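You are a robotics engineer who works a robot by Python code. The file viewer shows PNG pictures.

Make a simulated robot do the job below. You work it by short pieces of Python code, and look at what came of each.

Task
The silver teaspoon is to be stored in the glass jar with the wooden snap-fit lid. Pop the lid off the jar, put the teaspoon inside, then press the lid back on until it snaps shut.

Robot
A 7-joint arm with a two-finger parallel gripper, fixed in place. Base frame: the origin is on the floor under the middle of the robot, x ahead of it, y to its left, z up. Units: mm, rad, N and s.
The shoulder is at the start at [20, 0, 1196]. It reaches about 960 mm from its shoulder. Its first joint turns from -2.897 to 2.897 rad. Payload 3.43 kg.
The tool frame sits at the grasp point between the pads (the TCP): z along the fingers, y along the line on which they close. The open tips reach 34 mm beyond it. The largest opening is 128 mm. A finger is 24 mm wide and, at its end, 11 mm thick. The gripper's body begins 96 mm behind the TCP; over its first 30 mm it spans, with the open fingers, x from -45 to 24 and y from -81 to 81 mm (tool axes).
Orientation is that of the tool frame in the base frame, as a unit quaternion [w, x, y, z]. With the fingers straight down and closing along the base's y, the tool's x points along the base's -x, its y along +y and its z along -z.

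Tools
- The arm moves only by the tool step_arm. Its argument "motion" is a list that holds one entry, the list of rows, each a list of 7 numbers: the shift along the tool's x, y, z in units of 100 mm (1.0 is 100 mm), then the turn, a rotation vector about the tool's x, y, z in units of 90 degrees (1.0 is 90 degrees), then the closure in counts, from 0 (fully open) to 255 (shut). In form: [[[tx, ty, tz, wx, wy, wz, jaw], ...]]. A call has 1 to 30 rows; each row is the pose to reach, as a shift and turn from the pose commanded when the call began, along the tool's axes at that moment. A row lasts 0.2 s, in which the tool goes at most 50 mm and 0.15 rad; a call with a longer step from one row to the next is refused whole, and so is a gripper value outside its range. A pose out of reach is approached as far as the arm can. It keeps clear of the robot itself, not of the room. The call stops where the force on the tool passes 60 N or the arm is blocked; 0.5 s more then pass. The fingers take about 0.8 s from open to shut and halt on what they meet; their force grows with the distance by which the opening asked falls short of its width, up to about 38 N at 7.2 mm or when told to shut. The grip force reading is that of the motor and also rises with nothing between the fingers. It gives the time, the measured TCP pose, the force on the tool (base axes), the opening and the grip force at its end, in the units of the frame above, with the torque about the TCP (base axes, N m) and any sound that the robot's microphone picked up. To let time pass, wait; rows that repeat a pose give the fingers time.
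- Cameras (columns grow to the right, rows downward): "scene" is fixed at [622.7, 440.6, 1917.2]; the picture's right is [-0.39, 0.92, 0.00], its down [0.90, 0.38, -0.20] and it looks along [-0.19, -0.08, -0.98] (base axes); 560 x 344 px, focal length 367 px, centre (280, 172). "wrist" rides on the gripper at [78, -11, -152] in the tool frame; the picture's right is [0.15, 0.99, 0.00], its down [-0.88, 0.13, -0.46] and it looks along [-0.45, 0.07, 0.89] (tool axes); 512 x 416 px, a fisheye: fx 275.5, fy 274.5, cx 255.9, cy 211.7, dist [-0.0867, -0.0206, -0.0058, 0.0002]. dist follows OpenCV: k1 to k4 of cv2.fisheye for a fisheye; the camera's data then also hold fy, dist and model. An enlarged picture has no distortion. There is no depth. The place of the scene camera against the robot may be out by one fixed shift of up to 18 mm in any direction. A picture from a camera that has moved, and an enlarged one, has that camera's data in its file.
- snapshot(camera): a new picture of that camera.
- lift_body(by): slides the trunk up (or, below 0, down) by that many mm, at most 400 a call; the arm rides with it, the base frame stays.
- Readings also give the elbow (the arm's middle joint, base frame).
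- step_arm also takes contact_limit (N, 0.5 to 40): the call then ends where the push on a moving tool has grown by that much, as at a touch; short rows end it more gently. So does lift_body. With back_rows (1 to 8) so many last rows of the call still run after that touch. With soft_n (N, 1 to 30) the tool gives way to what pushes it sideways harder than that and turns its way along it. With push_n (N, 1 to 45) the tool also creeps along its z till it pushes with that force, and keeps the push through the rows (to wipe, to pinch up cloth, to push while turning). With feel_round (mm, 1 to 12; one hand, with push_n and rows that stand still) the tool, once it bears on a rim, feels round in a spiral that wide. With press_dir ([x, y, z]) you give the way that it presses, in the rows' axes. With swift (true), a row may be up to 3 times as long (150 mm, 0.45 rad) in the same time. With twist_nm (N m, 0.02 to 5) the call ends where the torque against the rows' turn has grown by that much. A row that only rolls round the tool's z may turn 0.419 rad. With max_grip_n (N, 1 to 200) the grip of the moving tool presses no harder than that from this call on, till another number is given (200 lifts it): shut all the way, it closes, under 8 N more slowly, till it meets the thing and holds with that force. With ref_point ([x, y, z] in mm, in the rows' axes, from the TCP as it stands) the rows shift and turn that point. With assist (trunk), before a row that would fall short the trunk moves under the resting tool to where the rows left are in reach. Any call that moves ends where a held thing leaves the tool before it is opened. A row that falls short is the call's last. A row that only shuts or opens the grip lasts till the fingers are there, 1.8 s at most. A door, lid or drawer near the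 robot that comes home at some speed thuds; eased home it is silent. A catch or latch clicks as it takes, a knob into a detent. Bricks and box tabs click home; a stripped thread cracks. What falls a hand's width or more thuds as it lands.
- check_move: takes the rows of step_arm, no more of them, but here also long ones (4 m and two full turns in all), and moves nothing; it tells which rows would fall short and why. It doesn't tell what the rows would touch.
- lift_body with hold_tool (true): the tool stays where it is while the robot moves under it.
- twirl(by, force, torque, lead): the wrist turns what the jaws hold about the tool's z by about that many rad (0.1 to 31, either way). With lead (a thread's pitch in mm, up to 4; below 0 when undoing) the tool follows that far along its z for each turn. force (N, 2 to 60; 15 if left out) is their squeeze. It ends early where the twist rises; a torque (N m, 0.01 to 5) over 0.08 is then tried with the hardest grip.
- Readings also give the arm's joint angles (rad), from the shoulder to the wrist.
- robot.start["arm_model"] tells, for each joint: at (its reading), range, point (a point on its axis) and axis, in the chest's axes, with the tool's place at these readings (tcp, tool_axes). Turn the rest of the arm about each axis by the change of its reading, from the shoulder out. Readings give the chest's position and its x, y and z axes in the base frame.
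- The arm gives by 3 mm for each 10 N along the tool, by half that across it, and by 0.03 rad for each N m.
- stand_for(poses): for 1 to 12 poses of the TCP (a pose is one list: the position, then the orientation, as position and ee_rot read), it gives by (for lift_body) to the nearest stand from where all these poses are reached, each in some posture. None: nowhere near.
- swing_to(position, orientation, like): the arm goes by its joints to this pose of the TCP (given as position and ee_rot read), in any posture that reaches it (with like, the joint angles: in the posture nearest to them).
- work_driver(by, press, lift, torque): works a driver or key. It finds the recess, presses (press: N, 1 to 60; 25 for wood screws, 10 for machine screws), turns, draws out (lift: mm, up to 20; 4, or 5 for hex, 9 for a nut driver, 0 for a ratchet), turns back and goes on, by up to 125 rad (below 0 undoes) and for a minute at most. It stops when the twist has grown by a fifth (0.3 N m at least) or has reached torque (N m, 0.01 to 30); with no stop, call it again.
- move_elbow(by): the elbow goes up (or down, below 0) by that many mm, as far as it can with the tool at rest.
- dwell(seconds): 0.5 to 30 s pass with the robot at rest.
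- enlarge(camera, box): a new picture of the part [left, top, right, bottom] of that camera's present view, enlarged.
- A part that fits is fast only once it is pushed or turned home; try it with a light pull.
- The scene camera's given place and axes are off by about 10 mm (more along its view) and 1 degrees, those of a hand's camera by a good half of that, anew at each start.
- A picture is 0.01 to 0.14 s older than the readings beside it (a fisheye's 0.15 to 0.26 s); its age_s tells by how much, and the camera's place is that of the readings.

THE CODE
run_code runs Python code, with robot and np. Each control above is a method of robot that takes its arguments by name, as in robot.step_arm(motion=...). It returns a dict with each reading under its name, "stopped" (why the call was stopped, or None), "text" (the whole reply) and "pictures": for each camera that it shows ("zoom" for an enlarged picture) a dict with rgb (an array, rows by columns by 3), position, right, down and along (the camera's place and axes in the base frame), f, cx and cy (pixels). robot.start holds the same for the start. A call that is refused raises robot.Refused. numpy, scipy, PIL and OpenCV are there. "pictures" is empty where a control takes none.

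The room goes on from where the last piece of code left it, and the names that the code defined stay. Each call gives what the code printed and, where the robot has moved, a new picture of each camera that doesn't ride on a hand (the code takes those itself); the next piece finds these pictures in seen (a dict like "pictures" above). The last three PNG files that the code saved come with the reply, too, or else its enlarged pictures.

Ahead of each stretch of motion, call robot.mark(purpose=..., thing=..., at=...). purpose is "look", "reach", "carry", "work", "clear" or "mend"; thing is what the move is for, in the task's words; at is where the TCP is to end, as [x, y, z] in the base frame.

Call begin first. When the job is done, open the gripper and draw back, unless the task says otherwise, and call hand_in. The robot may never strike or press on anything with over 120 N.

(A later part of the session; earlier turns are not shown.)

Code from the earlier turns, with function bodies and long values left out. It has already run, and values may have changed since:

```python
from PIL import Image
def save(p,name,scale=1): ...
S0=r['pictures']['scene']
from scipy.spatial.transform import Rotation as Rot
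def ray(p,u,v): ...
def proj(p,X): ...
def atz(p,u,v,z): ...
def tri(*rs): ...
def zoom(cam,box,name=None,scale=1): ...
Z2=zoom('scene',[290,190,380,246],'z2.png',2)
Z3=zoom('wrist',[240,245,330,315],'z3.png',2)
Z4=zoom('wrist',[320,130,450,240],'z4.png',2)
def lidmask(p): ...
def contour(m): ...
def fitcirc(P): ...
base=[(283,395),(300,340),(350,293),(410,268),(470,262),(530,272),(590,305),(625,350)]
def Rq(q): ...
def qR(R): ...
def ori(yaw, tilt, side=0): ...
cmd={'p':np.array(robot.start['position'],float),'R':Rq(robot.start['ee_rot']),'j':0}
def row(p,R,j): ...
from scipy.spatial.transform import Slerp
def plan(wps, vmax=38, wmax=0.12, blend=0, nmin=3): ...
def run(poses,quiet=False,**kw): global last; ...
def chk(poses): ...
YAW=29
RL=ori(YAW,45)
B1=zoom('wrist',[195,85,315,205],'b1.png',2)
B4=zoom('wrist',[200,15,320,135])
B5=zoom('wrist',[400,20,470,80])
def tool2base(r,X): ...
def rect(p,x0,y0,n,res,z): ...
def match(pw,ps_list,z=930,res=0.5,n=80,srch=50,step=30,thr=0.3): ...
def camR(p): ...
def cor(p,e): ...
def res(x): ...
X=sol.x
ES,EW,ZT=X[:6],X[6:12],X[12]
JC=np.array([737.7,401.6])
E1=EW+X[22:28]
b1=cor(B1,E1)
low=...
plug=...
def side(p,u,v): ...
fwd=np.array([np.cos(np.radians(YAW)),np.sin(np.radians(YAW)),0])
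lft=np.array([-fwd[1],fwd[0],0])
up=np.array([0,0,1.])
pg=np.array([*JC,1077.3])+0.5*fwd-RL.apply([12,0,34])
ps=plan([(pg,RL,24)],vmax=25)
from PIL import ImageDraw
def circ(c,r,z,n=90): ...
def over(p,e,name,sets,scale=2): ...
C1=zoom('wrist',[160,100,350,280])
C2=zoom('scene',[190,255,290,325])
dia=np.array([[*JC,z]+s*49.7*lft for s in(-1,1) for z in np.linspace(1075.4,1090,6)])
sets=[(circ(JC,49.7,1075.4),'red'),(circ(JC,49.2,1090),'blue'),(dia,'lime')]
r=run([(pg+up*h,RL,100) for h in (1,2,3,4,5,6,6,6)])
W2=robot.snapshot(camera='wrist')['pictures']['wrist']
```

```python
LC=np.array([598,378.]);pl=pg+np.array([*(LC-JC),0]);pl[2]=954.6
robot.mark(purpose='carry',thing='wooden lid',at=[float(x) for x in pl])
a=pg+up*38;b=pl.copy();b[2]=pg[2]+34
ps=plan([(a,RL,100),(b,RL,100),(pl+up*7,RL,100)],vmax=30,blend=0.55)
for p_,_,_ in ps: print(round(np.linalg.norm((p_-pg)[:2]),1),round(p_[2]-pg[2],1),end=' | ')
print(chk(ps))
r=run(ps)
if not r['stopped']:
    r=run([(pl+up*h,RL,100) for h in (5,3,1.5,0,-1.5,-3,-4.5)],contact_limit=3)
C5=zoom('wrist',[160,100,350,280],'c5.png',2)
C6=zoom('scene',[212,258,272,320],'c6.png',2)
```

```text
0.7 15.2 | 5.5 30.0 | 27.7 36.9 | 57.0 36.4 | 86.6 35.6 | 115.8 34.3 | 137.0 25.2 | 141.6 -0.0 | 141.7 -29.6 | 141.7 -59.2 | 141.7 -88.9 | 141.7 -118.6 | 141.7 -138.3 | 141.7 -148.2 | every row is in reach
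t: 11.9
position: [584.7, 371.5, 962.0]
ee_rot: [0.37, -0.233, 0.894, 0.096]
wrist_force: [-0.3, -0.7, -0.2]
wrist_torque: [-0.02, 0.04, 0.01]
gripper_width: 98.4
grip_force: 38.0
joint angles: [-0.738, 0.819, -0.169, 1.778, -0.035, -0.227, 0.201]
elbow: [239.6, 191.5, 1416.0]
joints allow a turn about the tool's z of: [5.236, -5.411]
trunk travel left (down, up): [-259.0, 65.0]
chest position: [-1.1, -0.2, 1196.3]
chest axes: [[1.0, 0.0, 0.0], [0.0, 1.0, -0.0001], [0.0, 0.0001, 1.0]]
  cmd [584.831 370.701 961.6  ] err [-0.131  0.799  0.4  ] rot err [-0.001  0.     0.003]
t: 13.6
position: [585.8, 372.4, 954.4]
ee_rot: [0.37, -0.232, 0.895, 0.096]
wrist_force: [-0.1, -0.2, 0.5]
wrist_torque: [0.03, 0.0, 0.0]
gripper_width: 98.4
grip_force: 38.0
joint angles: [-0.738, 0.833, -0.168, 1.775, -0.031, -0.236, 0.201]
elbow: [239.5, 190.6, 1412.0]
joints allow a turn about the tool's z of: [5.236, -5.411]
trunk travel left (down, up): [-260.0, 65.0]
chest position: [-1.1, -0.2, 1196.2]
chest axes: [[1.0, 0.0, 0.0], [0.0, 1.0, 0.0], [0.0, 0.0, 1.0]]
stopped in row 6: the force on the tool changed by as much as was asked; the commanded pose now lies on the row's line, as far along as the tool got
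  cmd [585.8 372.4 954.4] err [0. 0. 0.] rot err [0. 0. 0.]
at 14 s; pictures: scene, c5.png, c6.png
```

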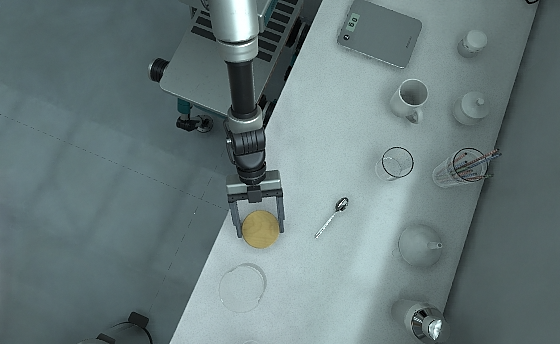

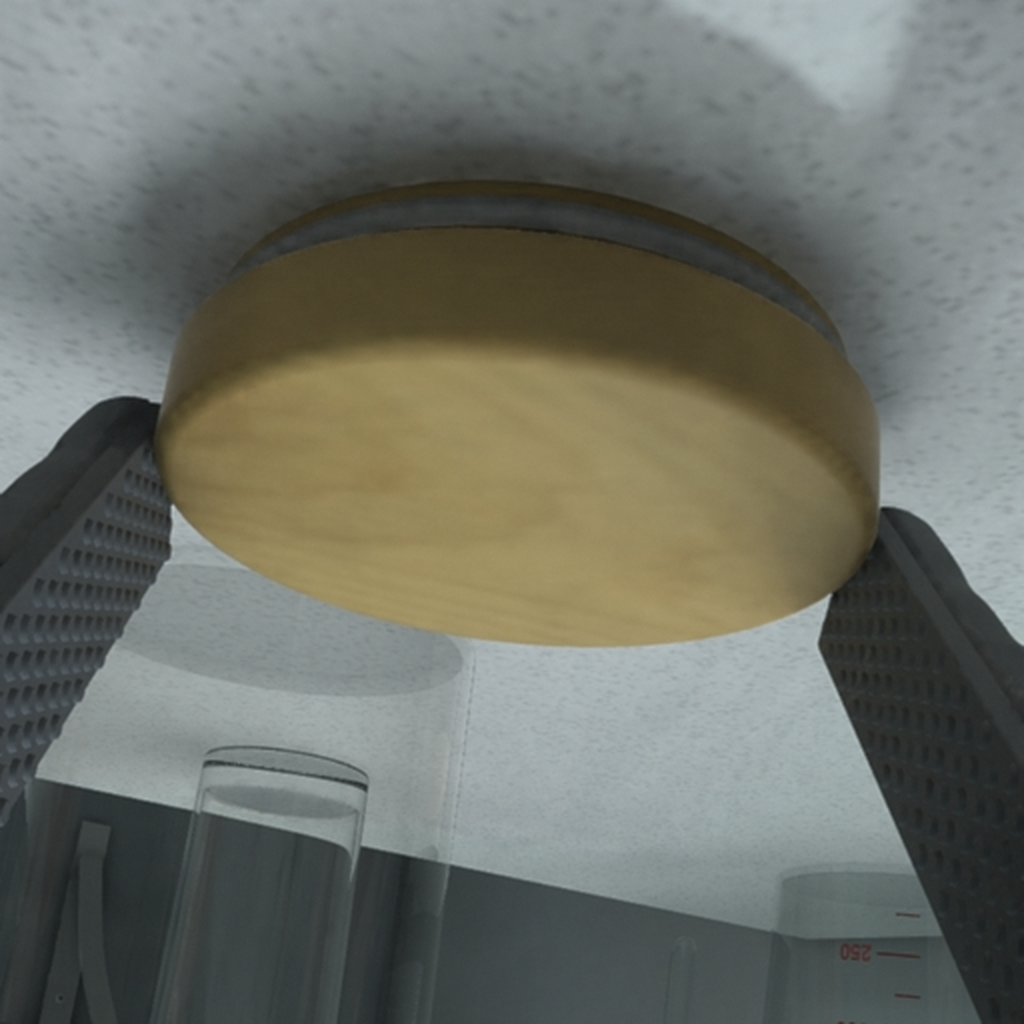

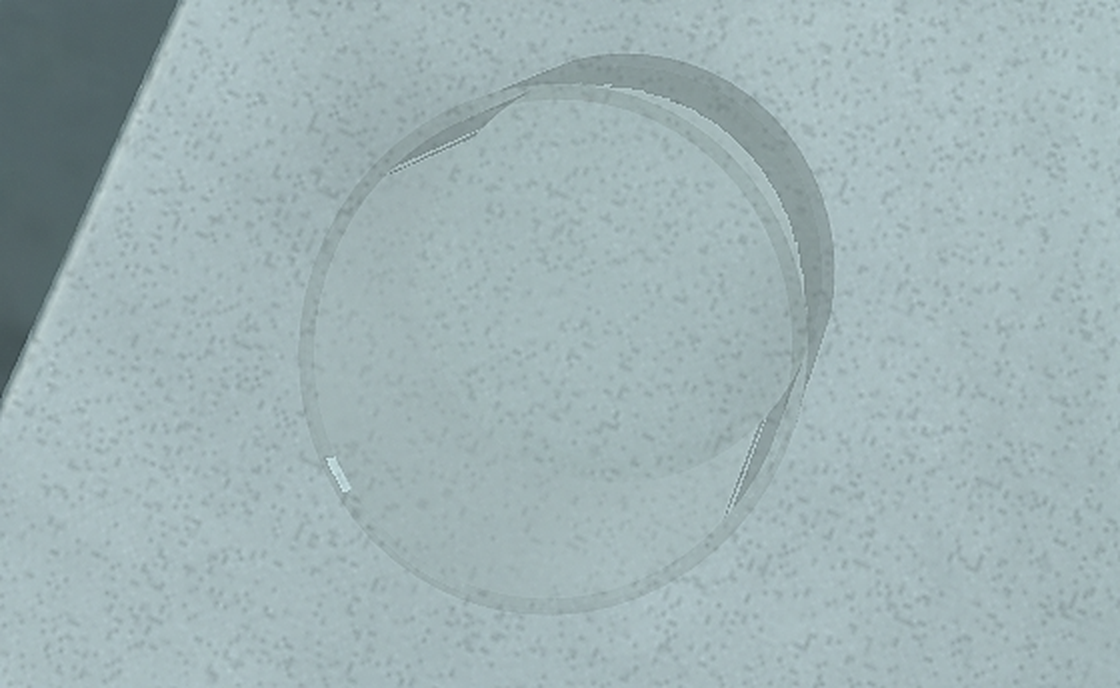

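```python
cmd['p']=np.array([pl[0],pl[1],954.4]);cmd['R']=RL;pl=cmd['p'].copy();RLID=last
HE=np.array([564.7,522.75,912.3]);BT=np.array([430.5,562.6,922.1])
hd=(HE-BT)*[1,1,0];hd/=np.linalg.norm(hd);hl=np.array([-hd[1],hd[0],0]);SY=np.degrees(np.arctan2(hd[1],hd[0]));print('heading',SY)
b5=cor(B5,E1)
def onplane(p,u,v,P0,n):
    o,d=ray(p,u,v);return o+d*((P0-o)@n)/(d@n)
for uv in [(166,844),(200,824),(245,800),(300,777),(370,749),(440,720),(500,696),(560,670),(600,651),(620,640),(966,448)]:
    P=onplane(b5,uv[0]/2,uv[1]/2,HE,hl);print(uv,round((HE-P)@hd,1),round(P[2]-ZT,1))
z2=cor(Z2,ES)
for uv,z in [((303,575),912),((340,592),912),((400,445),914),((428,465),914),((500,335),917),((518,348),917),((555,274),919),((570,285),919),((571,252),920),((590,265),920),((580,150),921),((690,232),921),((706,93),922)]:
    P=atz(z2,uv[0]/2,uv[1]/2,z);print(uv,round((HE-P)@hd,1),round((P-HE)@hl,1))
c6=cor(C6,ES)
print('rim out',fitcirc(np.array([atz(c6,u/2,v/2,1075) for u,v in [(299,350),(326,460),(343,493),(550,615),(807,340),(560,83),(375,164),(730,535)]])))
print('rim in',fitcirc(np.array([atz(c6,u/2,v/2,1075) for u,v in [(314,350),(550,599),(792,340),(560,99),(388,174),(724,518)]])))
GT=tri(ray(cor(S0,ES),994/2.5,405/2.5),ray(cor(Z4,EW+X[16:22]),659/2,377/2));print('glass',GT, fitcirc(np.array([atz(cor(Z4,EW+X[16:22]),u/2,v/2,GT[0][2]) for u,v in [(547,410),(625,482),(769,345),(695,273),(600,312),(720,440)]])))
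def oriB(yaw,tilt): return ori(yaw,tilt)*Rot.from_euler('z',180,degrees=True)
RS=oriB(SY,40);G=HE-hd*84;G[2]=ZT+1.0;psn=G-RS.apply([-12,0,34])
print(psn,np.degrees((RL.inv()*RS).magnitude()),(RS*RL.inv()).as_rotvec())
print(chk([(pl+up*60,RL,0),(psn+up*60,RS,0),(psn,RS,0)]))
```

```text
heading -16.538516185140686
(166, 844) 1.1 2.7
(200, 824) 10.4 1.4
(245, 800) 21.9 1.1
(300, 777) 34.6 3.5
(370, 749) 49.4 6.8
(440, 720) 63.0 9.4
(500, 696) 73.6 11.9
(560, 670) 83.7 13.4
(600, 651) 90.2 13.7
(620, 640) 93.4 13.3
(966, 448) 140.8 7.3
(303, 575) 2.2 -4.2
(340, 592) 4.4 4.3
(400, 445) 37.5 -5.2
(428, 465) 37.9 2.2
(500, 335) 69.9 -3.0
(518, 348) 70.1 1.8
(555, 274) 87.8 -1.9
(570, 285) 87.9 2.1
(571, 252) 93.6 -2.2
(590, 265) 94.0 2.7
(580, 150) 112.6 -14.4
(690, 232) 113.5 15.3
(706, 93) 140.0 -0.6
rim out (array([736.956, 402.383]), np.float64(49.717055828246174), np.float64(0.36576166272494487))
rim in (array([737.416, 402.201]), np.float64(46.844673978412644), np.float64(0.13126674313984954))
glass (array([ 309.639,  640.45 , 1000.364]), [0.9, 0.9]) (array([310.676, 641.213]), np.float64(39.834390214536654), np.float64(0.3800002855168446))
[472.037 550.266 945.164] 146.84144532875172 [-1.796 -0.196  1.818]
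every row is in reach
at 14 s; pictures: scene
```

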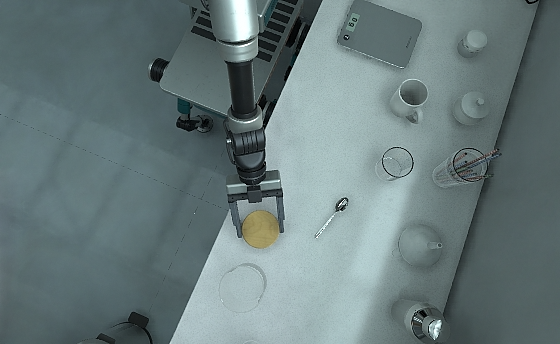

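```python
JC=np.array([737.3,402.25])
RS=oriB(SY,44);G=HE-hd*82;G[2]=ZT+3.0;psn=G-RS.apply([-12,0,34])
robot.mark(purpose='clear',thing='wooden lid',at=[float(x) for x in pl+up*45])
r=run([(pl,RL,j) for j in (55,35,24,24)],quiet=True);print(r['gripper_width'],r['stopped'])
L1=zoom('scene',[232,202,290,258]);LW1=zoom('wrist',[160,100,350,280]);RL1=r
robot.mark(purpose='reach',thing='silver teaspoon',at=[float(x) for x in psn])
sl=Slerp([0,1],Rot.concatenate([RL,RS]))
a=pl+up*50-fwd*12;m=(pl+psn)/2+up*75
ps=plan([(a,RL,24),(m,sl(0.45),150),(psn+up*35,RS,200)],vmax=28,wmax=0.135,blend=0.6)
print(len(ps),chk(ps))
for p_,R_,j_ in ps:
    w=64*(1-j_/255);T=p_+R_.apply([[sx*12,sy*ww,34] for sx in(-1,1) for sy in(-1,1) for ww in (w,w+11)])
    print(round(T[:,2].min()-ZT),end=' ')
assert r['gripper_width']>110
R3=run(ps)
W3=robot.snapshot(camera='wrist')['pictures']['wrist'];save(W3,'w3.png',2)
D1=zoom('wrist',[170,120,340,300]);D2=zoom('scene',[300,120,460,250],'d2.png',2)
prof=[(0,2.7),(10,1.4),(22,1.1),(35,3.5),(49,6.8),(63,9.4),(74,11.9),(84,13.4),(90,13.7),(93.4,13.3),(140,9)]
SP=np.array([[*(HE-hd*s)[:2],ZT+h] for s,h in prof])
over(D1,EW,'d1.png',[(SP,'red')])
```

```text
cmd [584.831 370.701 954.4  ] err [ 0.769  1.799 -0.2  ] rot err [-0.001  0.003  0.001]
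116.5 None
23 every row is in reach
20 38 55 57 55 53 53 54 56 60 63 64 61 56 53 50 47 45 43 41 39 38 38 t: 19.7
position: [472.4, 551.7, 982.8]
ee_rot: [0.055, 0.918, -0.135, 0.369]
wrist_force: [0.0, -0.9, 0.1]
wrist_torque: [0.02, 0.02, 0.0]
gripper_width: 27.3
grip_force: 0.1
joint angles: [-1.152, 1.162, -0.056, 0.93, -0.819, 1.087, -1.306]
elbow: [160.4, 310.7, 1310.2]
joints allow a turn about the tool's z of: [4.887, -1.745]
trunk travel left (down, up): [-260.0, 65.0]
chest position: [-1.1, -0.1, 1196.3]
chest axes: [[1.0, 0.0, 0.0], [0.0, 1.0, -0.0001], [0.0, 0.0001, 1.0]]
  cmd [471.726 550.358 981.199] err [0.674 1.342 1.601] rot err [-0.     0.004 -0.004]
at 20 s; pictures: scene, w3.png, d2.png, d1.png
```

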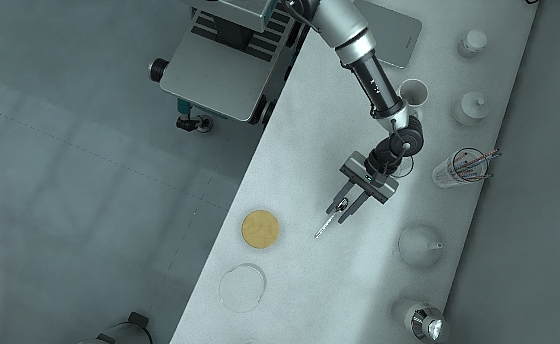

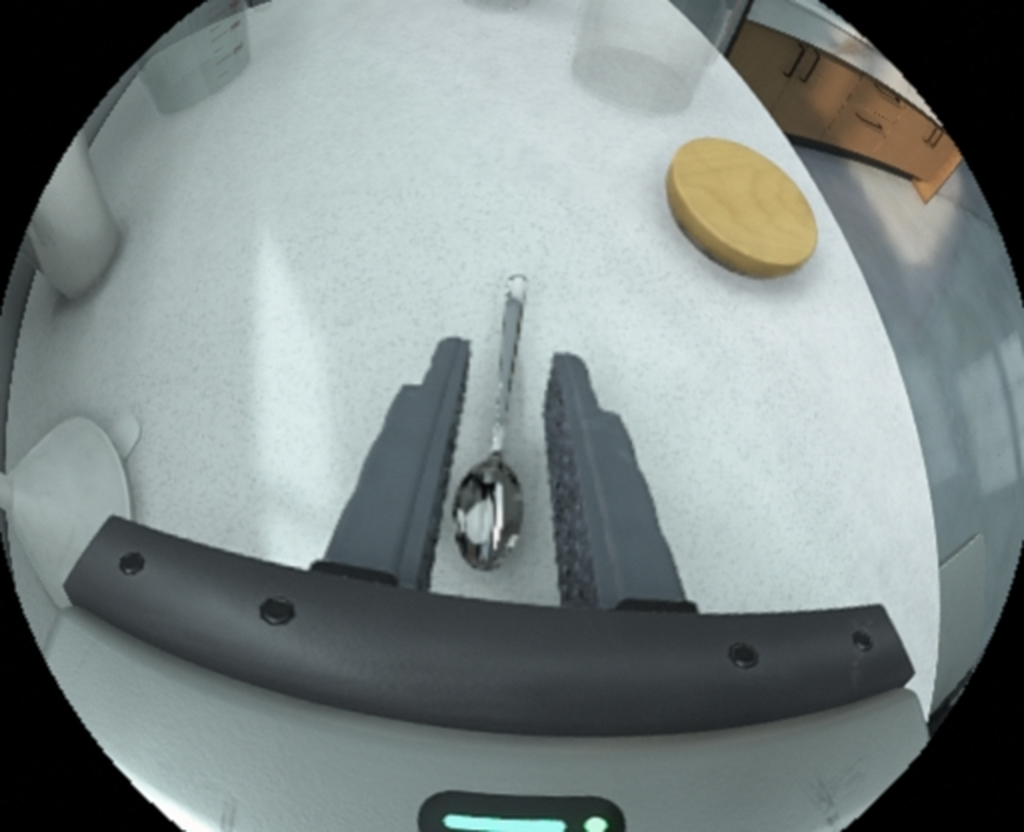

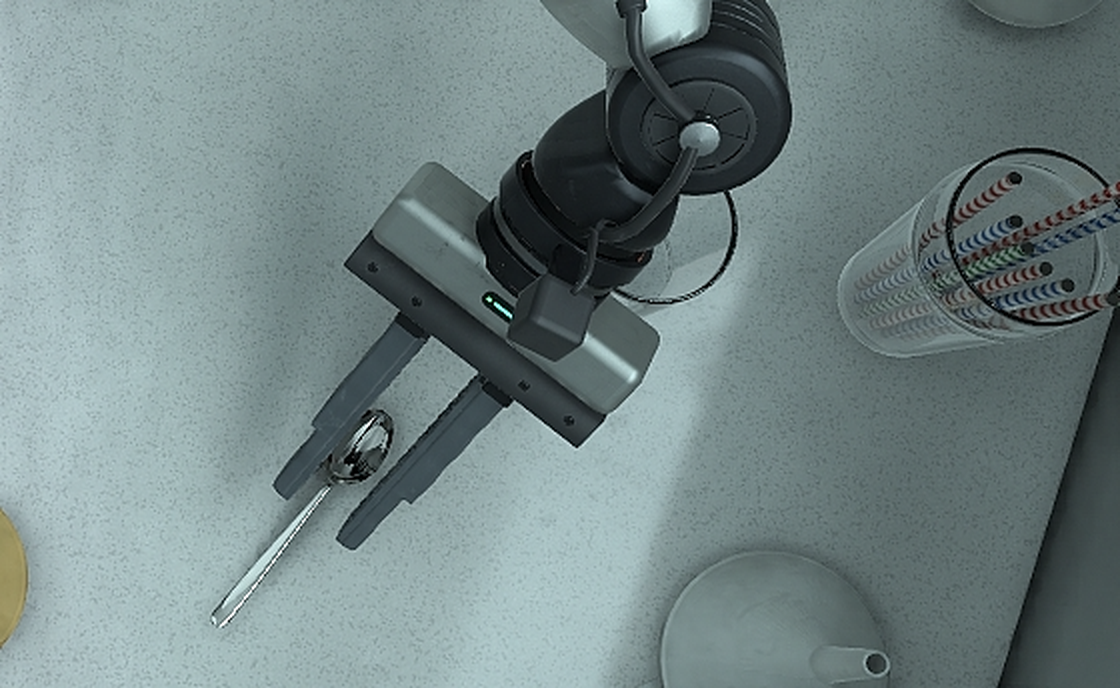

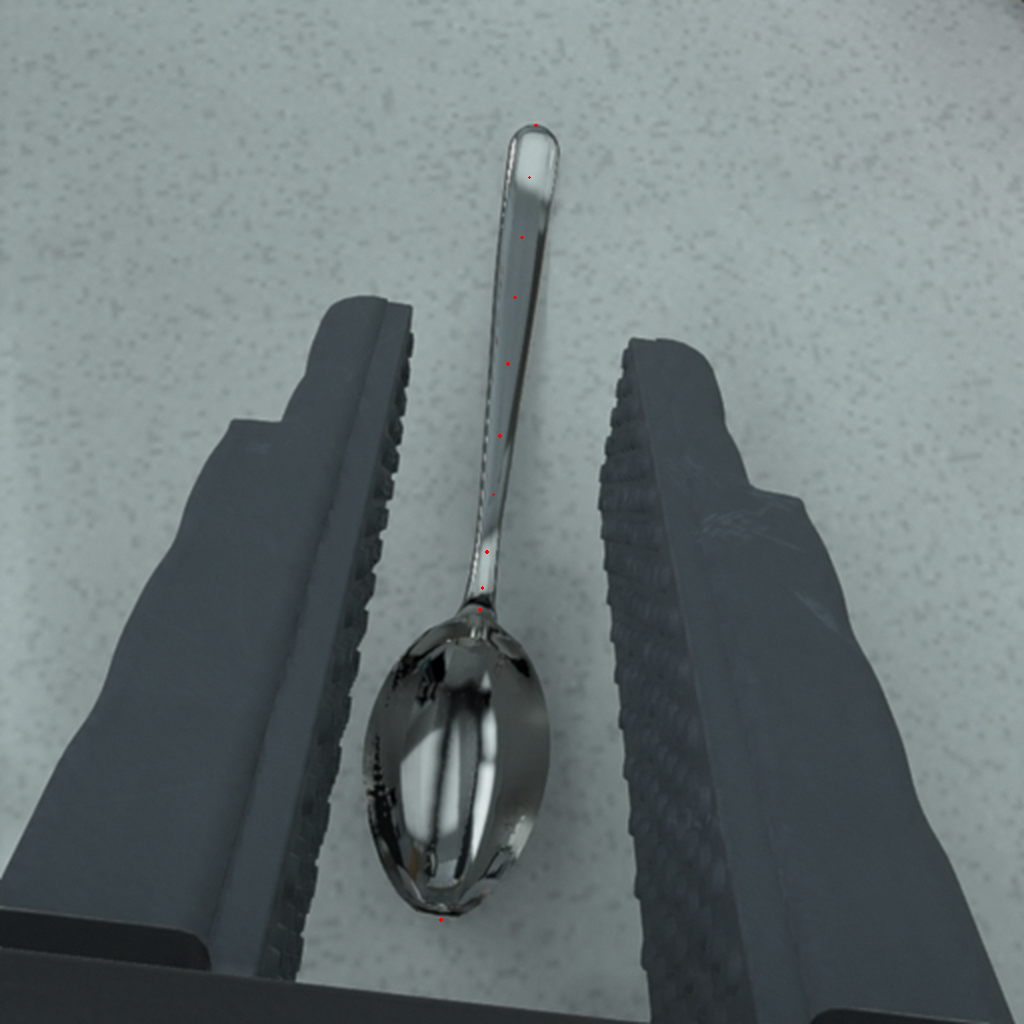

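```python
psn=psn+hd*0.8-hl*1.3-up*0.3
robot.mark(purpose='reach',thing='silver teaspoon',at=[float(x) for x in psn])
r=run(plan([(psn,RS,210)],vmax=10),contact_limit=4)
if not r['stopped']:
    r=run([(psn,RS,j) for j in (228,242,255,255,255)])
R4=r
D3=zoom('wrist',[170,100,340,300]);over(D3,EW,'d3.png',[(SP,'red')]);D4=zoom('scene',[300,120,460,250],'d4.png',2)
```

```text
t: 21.8
position: [472.1, 549.6, 947.0]
ee_rot: [0.054, 0.918, -0.136, 0.368]
wrist_force: [0.6, -0.1, -0.9]
wrist_torque: [-0.02, 0.0, 0.0]
gripper_width: 21.6
grip_force: 0.0
joint angles: [-1.154, 1.216, -0.065, 0.927, -0.829, 1.051, -1.264]
elbow: [163.3, 318.1, 1284.8]
joints allow a turn about the tool's z of: [4.712, -1.745]
trunk travel left (down, up): [-260.0, 65.0]
chest position: [-1.1, -0.2, 1196.3]
chest axes: [[1.0, 0.0, 0.0], [0.0, 1.0, 0.0], [0.0, 0.0, 1.0]]
  cmd [472.123 548.884 945.899] err [-0.023  0.716  1.101] rot err [ 0.003  0.005 -0.005]
t: 23.4
position: [472.1, 549.6, 947.0]
ee_rot: [0.054, 0.918, -0.136, 0.368]
wrist_force: [0.5, -0.3, 0.2]
mean force: [0.14, 0.03, 0.15]
wrist_torque: [-0.01, 0.0, 0.03]
gripper_width: 4.0
grip_force: 38.2
joint angles: [-1.154, 1.216, -0.065, 0.927, -0.829, 1.051, -1.264]
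elbow: [163.3, 318.1, 1284.8]
joints allow a turn about the tool's z of: [4.712, -1.745]
trunk travel left (down, up): [-260.0, 65.0]
chest position: [-1.1, -0.2, 1196.3]
chest axes: [[1.0, 0.0, 0.0], [0.0, 1.0, 0.0], [0.0, 0.0, 1.0]]
  cmd [472.123 548.884 945.899] err [-0.023  0.716  1.101] rot err [ 0.003  0.005 -0.005]
at 23 s; pictures: scene, d3.png, d4.png
```

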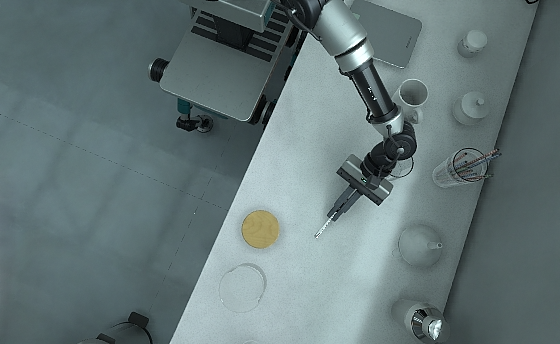

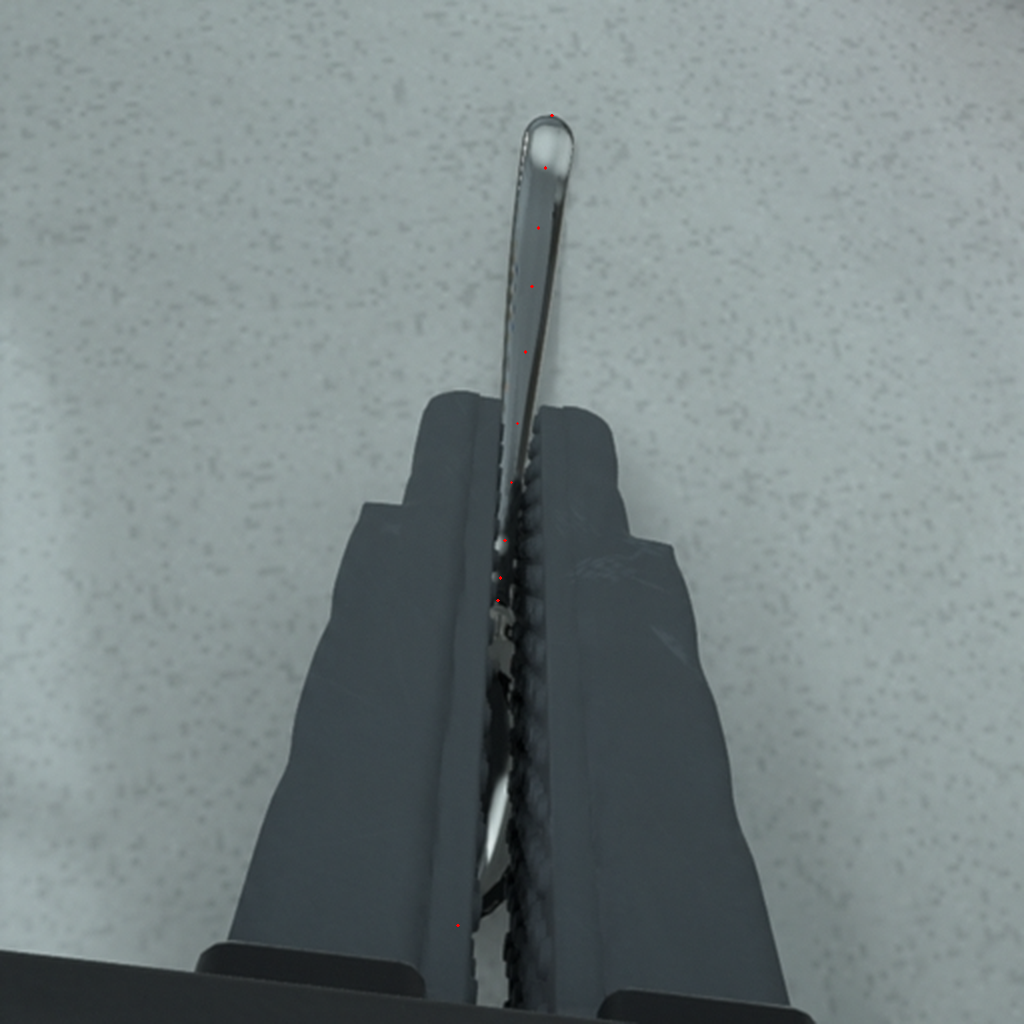

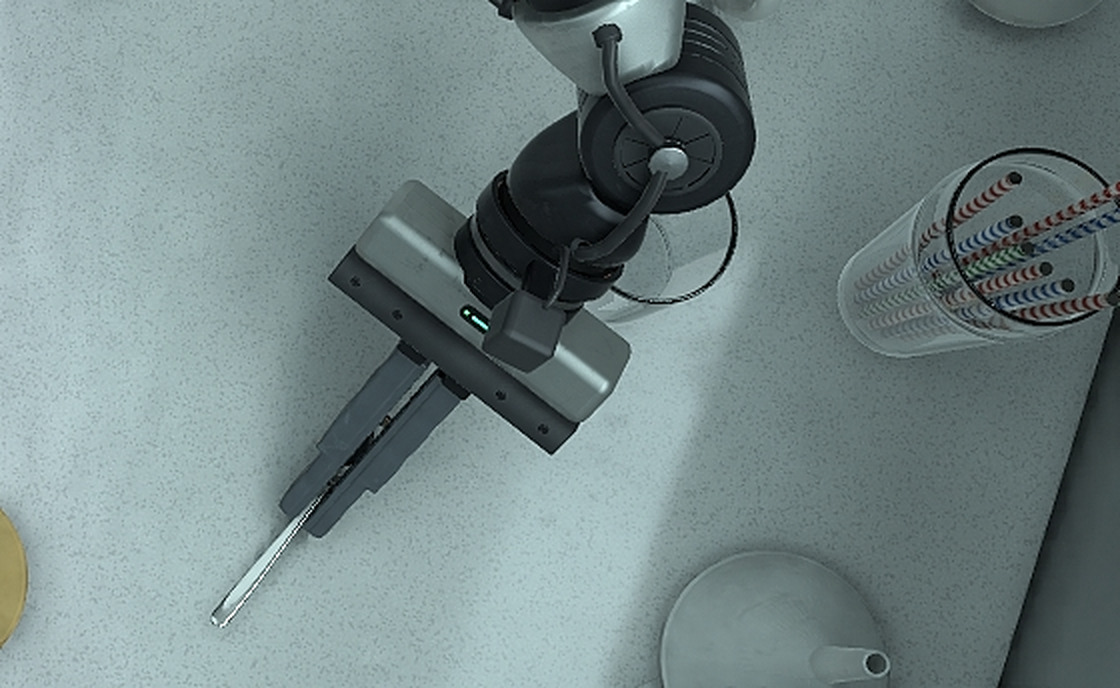

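```python
Rg=Rq(R4['ee_rot']);pg4=np.array(R4['position'])
pts=[(s,h,0) for s,h in prof]+[(2,2.5,4.3),(2,2.5,-4.3),(113,11,15),(113,11,-15),(125,9.5,13),(125,9.5,-13),(135,9,7),(135,9,-7),(118,0,0),(128,2,0),(135,5,0),(108,2,0),(120,4,10),(120,4,-10)]
SPT=Rg.inv().apply(np.array([[*(HE-hd*s+hl*l)[:2],ZT+h] for s,h,l in pts])-pg4)
def fing(w):
    o=[]
    for z in np.linspace(34,-96,66):
        t=11 if z>16 else np.interp(-z,[-16,30,96],[17,20,24])
        for sx in(-1,1):
            for sy in(-1,1): o.append([sx*12,sy*(w/2+0.9+t),z])
    return np.array(o)
def clear(P):
    rr=np.hypot(*(P[:,:2]-JC).T);dz=np.maximum(P[:,2]-1075.2,0)
    dr=np.where(rr<48.2,46.8-rr,rr-49.6)
    return float(np.min(np.where(dz>0,np.hypot(np.maximum(dr,0),dz),dr)))
def clear_in(P):
    rr=np.hypot(*(P[:,:2]-JC).T);dz=np.maximum(P[:,2]-1075.2,0);dr=46.8-rr
    return float(np.min(np.where(dz>0,np.hypot(np.maximum(dr,0),dz),dr)))
def pose_for(phi,u,zend):
    R=ori(YAW,phi);return np.array([*JC,zend])+fwd*u-R.apply(SPT[0]*[1,0,1]),R
for phi in (26,27,28,29,30,32):
    for zend in (925,930,935,940):
        best=max(((min(clear_in(p+R.apply(SPT))+1.5,clear_in(p+R.apply(fing(15)))),u) for u in np.arange(-20,30,0.5) for p,R in [pose_for(phi,u,zend)]))
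        p,R=pose_for(phi,best[1],zend);wr=p-R.apply([0,0,251])
        print(phi,zend,np.round(best,1),'wrist dist',round(np.linalg.norm(wr-[19,0,1196.3])),chk([(p,R,255)])[:60])
```

```text
26 925 [1.5 1.5] wrist dist 719 would fall short: row 1 (row 1: the arm is stretched; short 
26 930 [2.7 0.5] wrist dist 718 would fall short: row 1 (row 1: the arm is stretched; short 
26 935 [ 3.7 -0.5] wrist dist 718 would fall short: row 1 (row 1: the arm is stretched; short 
26 940 [ 4.8 -2. ] wrist dist 716 every row is in reach
27 925 [1.3 4. ] wrist dist 715 every row is in reach
27 930 [2.3 3. ] wrist dist 715 every row is in reach
27 935 [3.4 1.5] wrist dist 714 every row is in reach
27 940 [4.7 0.5] wrist dist 713 every row is in reach
28 925 [0.9 6.5] wrist dist 712 every row is in reach
28 930 [1.9 5.5] wrist dist 711 every row is in reach
28 935 [3.3 4. ] wrist dist 710 every row is in reach
28 940 [4.4 3. ] wrist dist 710 every row is in reach
29 925 [0.5 9. ] wrist dist 709 every row is in reach
29 930 [1.6 7.5] wrist dist 708 every row is in reach
29 935 [2.9 6.5] wrist dist 707 every row is in reach
29 940 [4.  5.5] wrist dist 706 every row is in reach
30 925 [ 0.2 11.5] wrist dist 705 every row is in reach
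30 930 [ 1.3 10. ] wrist dist 704 every row is in reach
30 935 [2.7 9. ] wrist dist 704 every row is in reach
30 940 [3.9 7.5] wrist dist 703 every row is in reach
32 925 [-0.8 16.5] wrist dist 699 every row is in reach
32 930 [ 0.7 15. ] wrist dist 698 every row is in reach
32 935 [ 2. 14.] wrist dist 697 every row is in reach
32 940 [ 3.3 12.5] wrist dist 696 every row is in reach
at 23 s; pictures: scene
```

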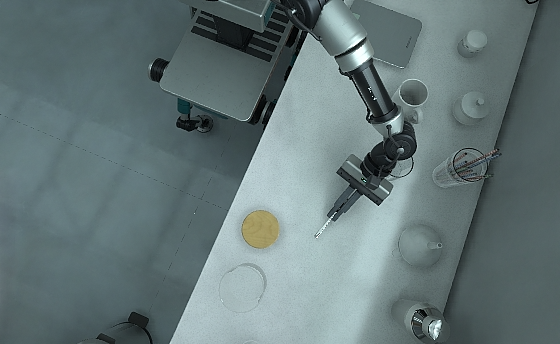

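```python
pe,RE=pose_for(33,-10,1086);pf,RF=pose_for(30,8,937)
sl=Slerp([0,1],Rot.concatenate([RS,RE]))
dv=(psn-pe)*[1,1,0];dv/=np.linalg.norm(dv)
ps=plan([(psn+up*45,RS,255),(pe+dv*95+up*8,sl(0.80),255),(pe+dv*25+up*16,sl(0.97),255),(pe,RE,255)],vmax=28,wmax=0.135,blend=0.6)
print(len(ps),chk(ps))
cl=[round(clear(p_+R_.apply(SPT))) for p_,R_,_ in ps];print(cl)
assert min(cl)>12 and 'every row' in chk(ps)
robot.mark(purpose='carry',thing='silver teaspoon',at=[float(x) for x in pf])
R5=run(ps)
E_1=zoom('wrist',[160,50,360,250]);E_2=zoom('scene',[190,255,290,325])
sets=[(tool2base(R5,SPT),'red'),(circ(JC,49.6,1075.2),'blue'),(tool2base(R5,fing(4)),'lime')]
over(E_1,EW,'e1.png',sets);over(E_2,ES,'e2.png',sets)
```

```text
23 every row is in reach
[160, 160, 154, 142, 130, 118, 108, 99, 91, 83, 75, 68, 62, 55, 49, 42, 39, 34, 27, 25, 29, 35, 38]
t: 25.6
position: [529.4, 512.5, 1061.5]
ee_rot: [-0.052, 0.851, -0.438, 0.284]
wrist_force: [0.0, -0.7, 0.2]
wrist_torque: [-0.01, -0.02, -0.02]
gripper_width: 0.3
grip_force: 29.6
joint angles: [-0.988, 1.028, -0.031, 0.874, -0.595, 1.124, -0.983]
elbow: [201.2, 271.1, 1353.8]
joints allow a turn about the tool's z of: [4.363, -2.094]
trunk travel left (down, up): [-259.0, 65.0]
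chest position: [-1.0, -0.2, 1196.3]
chest axes: [[1.0, 0.0, -0.0001], [0.0, 1.0, 0.0], [0.0001, 0.0, 1.0]]
heard: thud
stopped in row 8: the held thing left the tool; the commanded pose is now the measured one
  cmd [ 529.4  512.5 1061.5] err [0. 0. 0.] rot err [0. 0. 0.]
at 26 s; pictures: scene, e1.png, e2.png
```

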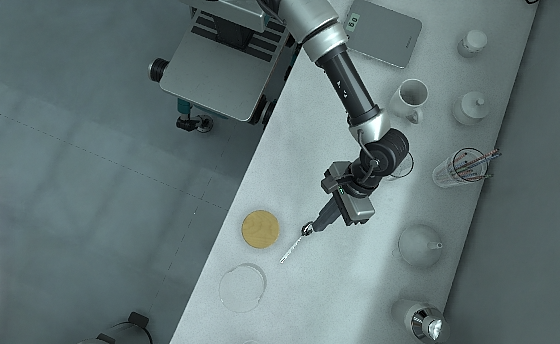

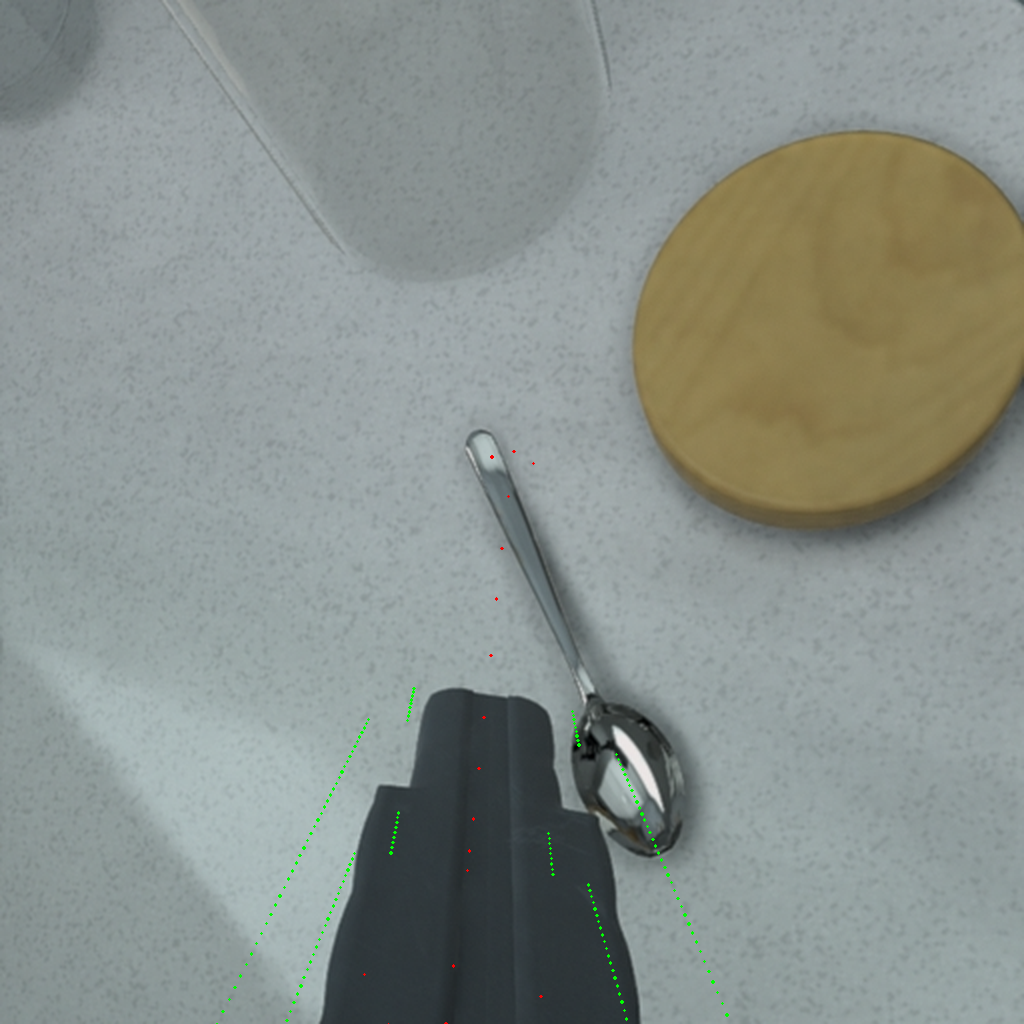

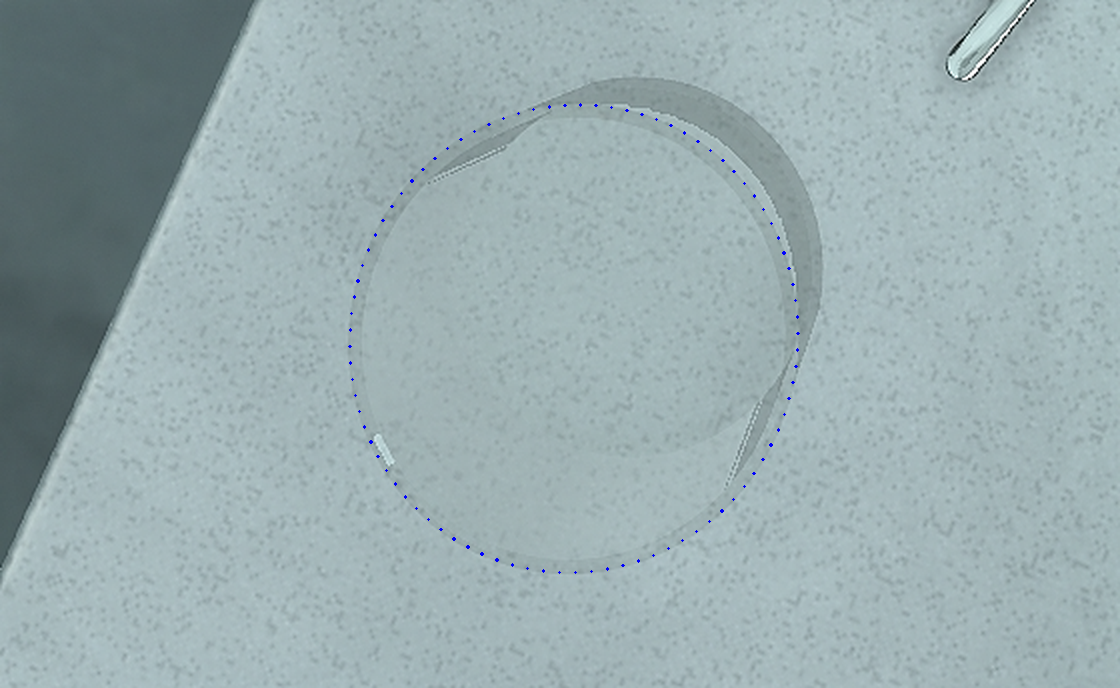

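```python
H1=zoom('scene',[266,214,336,270],'h1.png',2);H2=zoom('wrist',[215,125,315,225],'h2.png',2);H3=zoom('scene',[232,202,290,258])
for p in (L1,H3): print('lid',fitcirc(np.array([atz(cor(p,ES),u,v,933) for u,v in contour(lidmask(p))[::5]+0.5])))
S1=robot.snapshot(camera='scene')['pictures']['scene'];save(S1,'s1.png',2.5)
# bowl's rim from the earlier views (old place)
d1=cor(D1,EW)
for nm,uv,l in (('L',(366,765),15),('R',(550,745),-15)):
    for z in (919,921,923):
        P=atz(d1,uv[0]/2,uv[1]/2,z);print(nm,z,round((HE-P)@hd,1),round((P-HE)@hl,1))
rim=[(440,622),(405,655),(380,700),(366,745),(364,790),(372,840),(392,888),(415,909),(440,916),(465,911),(500,878),(530,830),(546,780),(549,735),(541,685),(520,640),(497,615)]
for u,v in rim:
    P=atz(d1,u/2,v/2,921.5);print(round((HE-P)@hd,1),round((P-HE)@hl,1),end=' | ')
print()
for uv in [(700,640),(760,615),(820,580),(880,545)]:
    P=onplane(b5,uv[0]/2,uv[1]/2,HE+hl*14,hl);print('far rim',round((HE-P)@hd,1),round(P[2]-ZT,1))
for uv in [(700,549),(760,508),(820,472),(880,449)]:
    P=onplane(b5,uv[0]/2,uv[1]/2,HE-hl*14,hl);print('near rim',round((HE-P)@hd,1),round(P[2]-ZT,1))
```

```text
lid (array([598.879, 380.48 ]), np.float64(49.653494113682555), np.float64(0.14492076615811364))
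lid (array([598.853, 380.462]), np.float64(49.703262844433326), np.float64(0.11690033393365314))
L 919 118.7 14.2
L 921 118.9 14.2
L 923 119.2 14.1
R 919 112.2 -13.5
R 921 112.5 -13.3
R 923 112.8 -13.1
95.6 5.9 | 101.5 10.6 | 108.9 13.4 | 116.0 14.6 | 122.7 13.9 | 129.8 11.7 | 136.4 7.9 | 138.9 4.1 | 139.5 0.3 | 138.4 -3.3 | 133.1 -7.9 | 125.6 -11.6 | 117.9 -13.2 | 111.0 -13.0 | 103.5 -10.9 | 96.8 -6.9 | 93.3 -2.9 | 
far rim 110.5 10.5
far rim 118.9 11.8
far rim 127.7 9.6
far rim 136.0 7.6
near rim 101.0 13.6
near rim 109.8 10.4
near rim 117.7 9.1
near rim 124.2 11.8
at 26 s; pictures: h1.png, h2.png, s1.png
```

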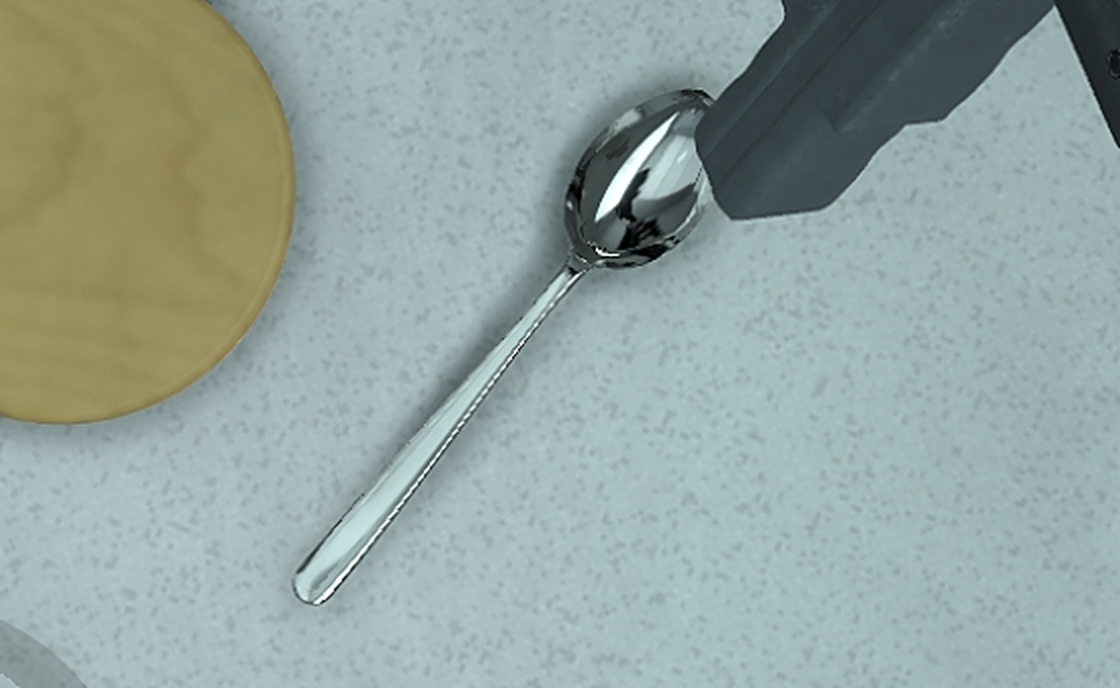

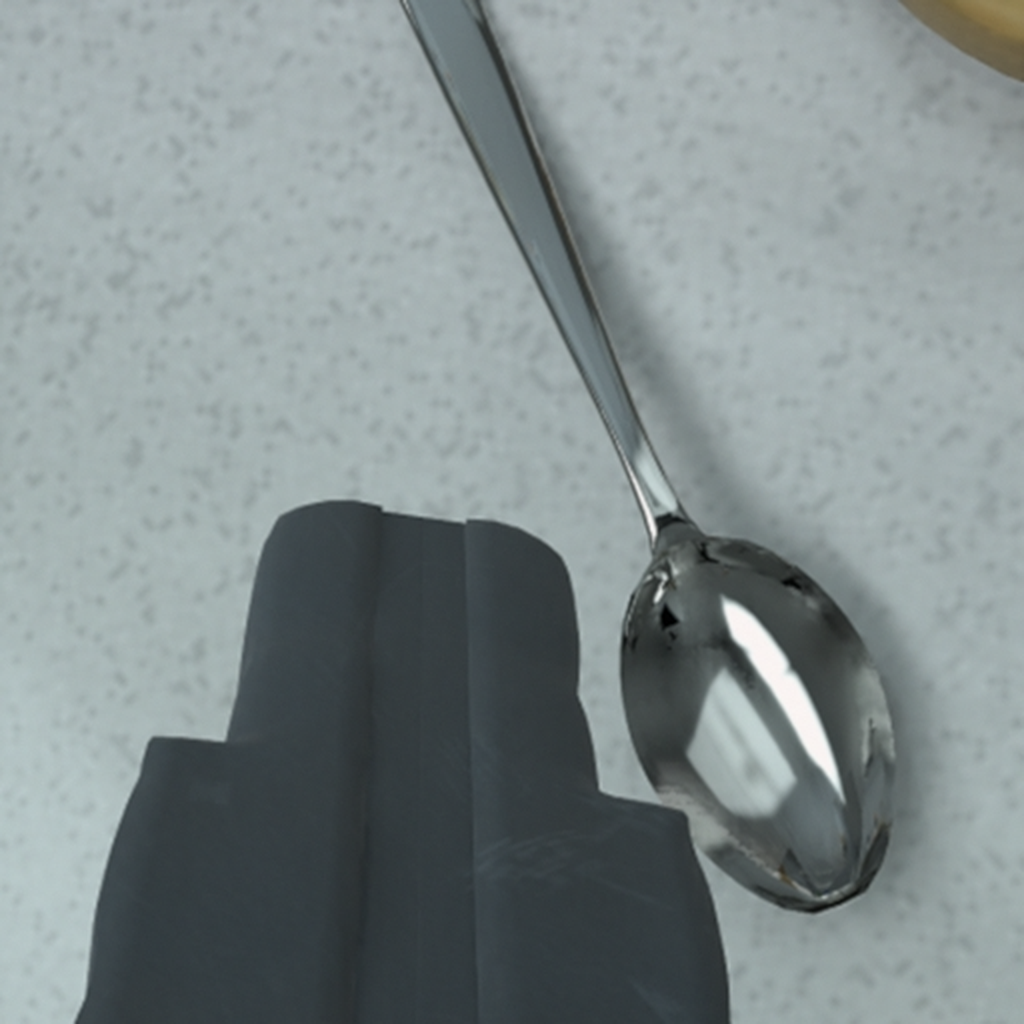

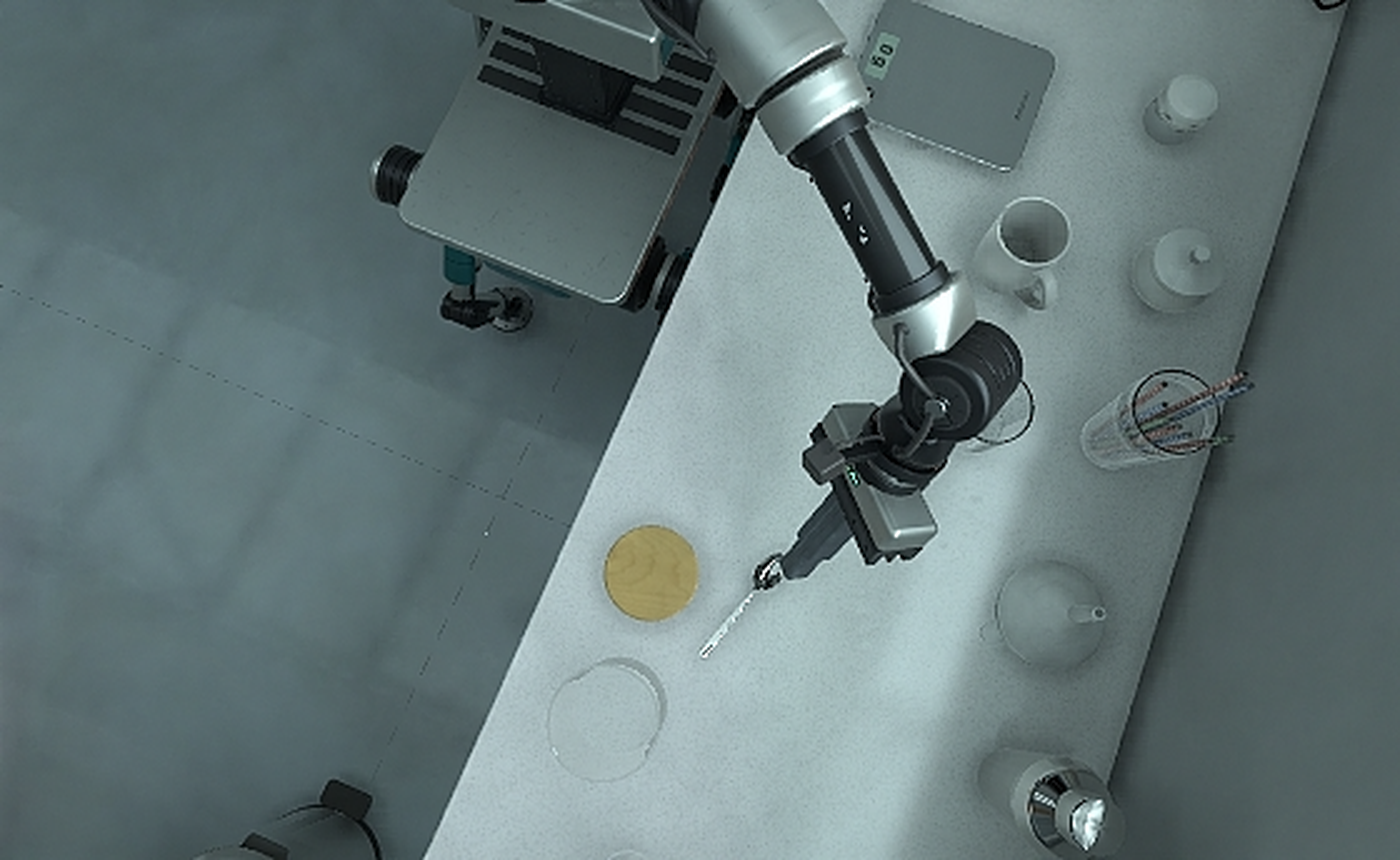

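```python
h1=cor(H1,ES);h2=cor(H2,EW);e1=cor(E_1,EW)
print(tri(ray(h1,301/2,601/2),ray(e1,477/2,431/2)),atz(h1,301/2,601/2,912.5),atz(e1,477/2,431/2,912.5))
print(tri(ray(h1,581/2,261/2),ray(h2,672/2,527/2)),atz(h1,581/2,261/2,923.5),atz(h2,672/2,527/2,923.5))
print(atz(h2,835/2,907/2,920),atz(h1,707/2,93/2,920))
HE0,hd0,hl0=HE,hd,hl
HE=atz(h1,301/2,601/2,912.5);NK=atz(h1,581/2,261/2,923.5)
hd=(HE-NK)*[1,1,0];print(np.linalg.norm(hd));hd/=np.linalg.norm(hd);hl=np.array([-hd[1],hd[0],0]);SY=np.degrees(np.arctan2(hd[1],hd[0]));print(SY)
pts=[(s,h,0) for s,h in prof]+[(2,2.5,4.3),(2,2.5,-4.3),(115,10.5,13.9),(115,10.5,-13.9),(126,10,12),(126,10,-12),(135,9,7.5),(135,9,-7.5),(118,0,0),(128,2,0),(135,5,0),(108,2,0),(120,4,10),(120,4,-10)]
def spoon_world(): return np.array([[*(HE-hd*s+hl*l)[:2],ZT+h] for s,h,l in pts])
RS=oriB(SY,40);G=HE-hd*115.8;G[2]=ZT+0.8;psn=G-RS.apply([-12,0,34])-hl*0.7
robot.mark(purpose='mend',thing='silver teaspoon',at=[float(x) for x in psn])
ps=plan([(psn+up*28,RS,170)],vmax=25);print(len(ps),chk(ps))
R6=run(ps)
D5=zoom('wrist',[170,100,340,300]);over(D5,EW,'d5.png',[(spoon_world()[:19],'red')])
```

```text
(array([658.822, 458.868, 916.018]), [2.2, 2.2]) [659.404 461.076 912.5  ] [660.271 456.403 912.5  ]
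(array([570.251, 487.169, 931.432]), [1.6, 1.6]) [570.015 489.125 923.5  ] [572.187 485.61  923.5  ]
[528.064 501.198 920.   ] [525.708 501.13  920.   ]
93.68584075187182
-17.421125889398677
8 every row is in reach
t: 27.5
position: [538.2, 500.3, 974.3]
ee_rot: [0.052, 0.929, -0.144, 0.338]
wrist_force: [-0.6, 0.8, 0.5]
wrist_torque: [-0.03, 0.0, 0.01]
gripper_width: 43.0
grip_force: 0.0
joint angles: [-1.002, 1.124, -0.033, 0.997, -0.799, 0.976, -1.395]
elbow: [205.9, 286.4, 1318.8]
joints allow a turn about the tool's z of: [5.061, -1.745]
trunk travel left (down, up): [-259.0, 65.0]
chest position: [-1.1, -0.2, 1196.3]
chest axes: [[1.0, 0.0, 0.0], [0.0, 1.0, 0.0], [0.0, 0.0, 1.0]]
  cmd [536.624 498.869 972.964] err [1.576 1.431 1.336] rot err [ 0.001  0.    -0.003]
at 28 s; pictures: scene, d5.png
```

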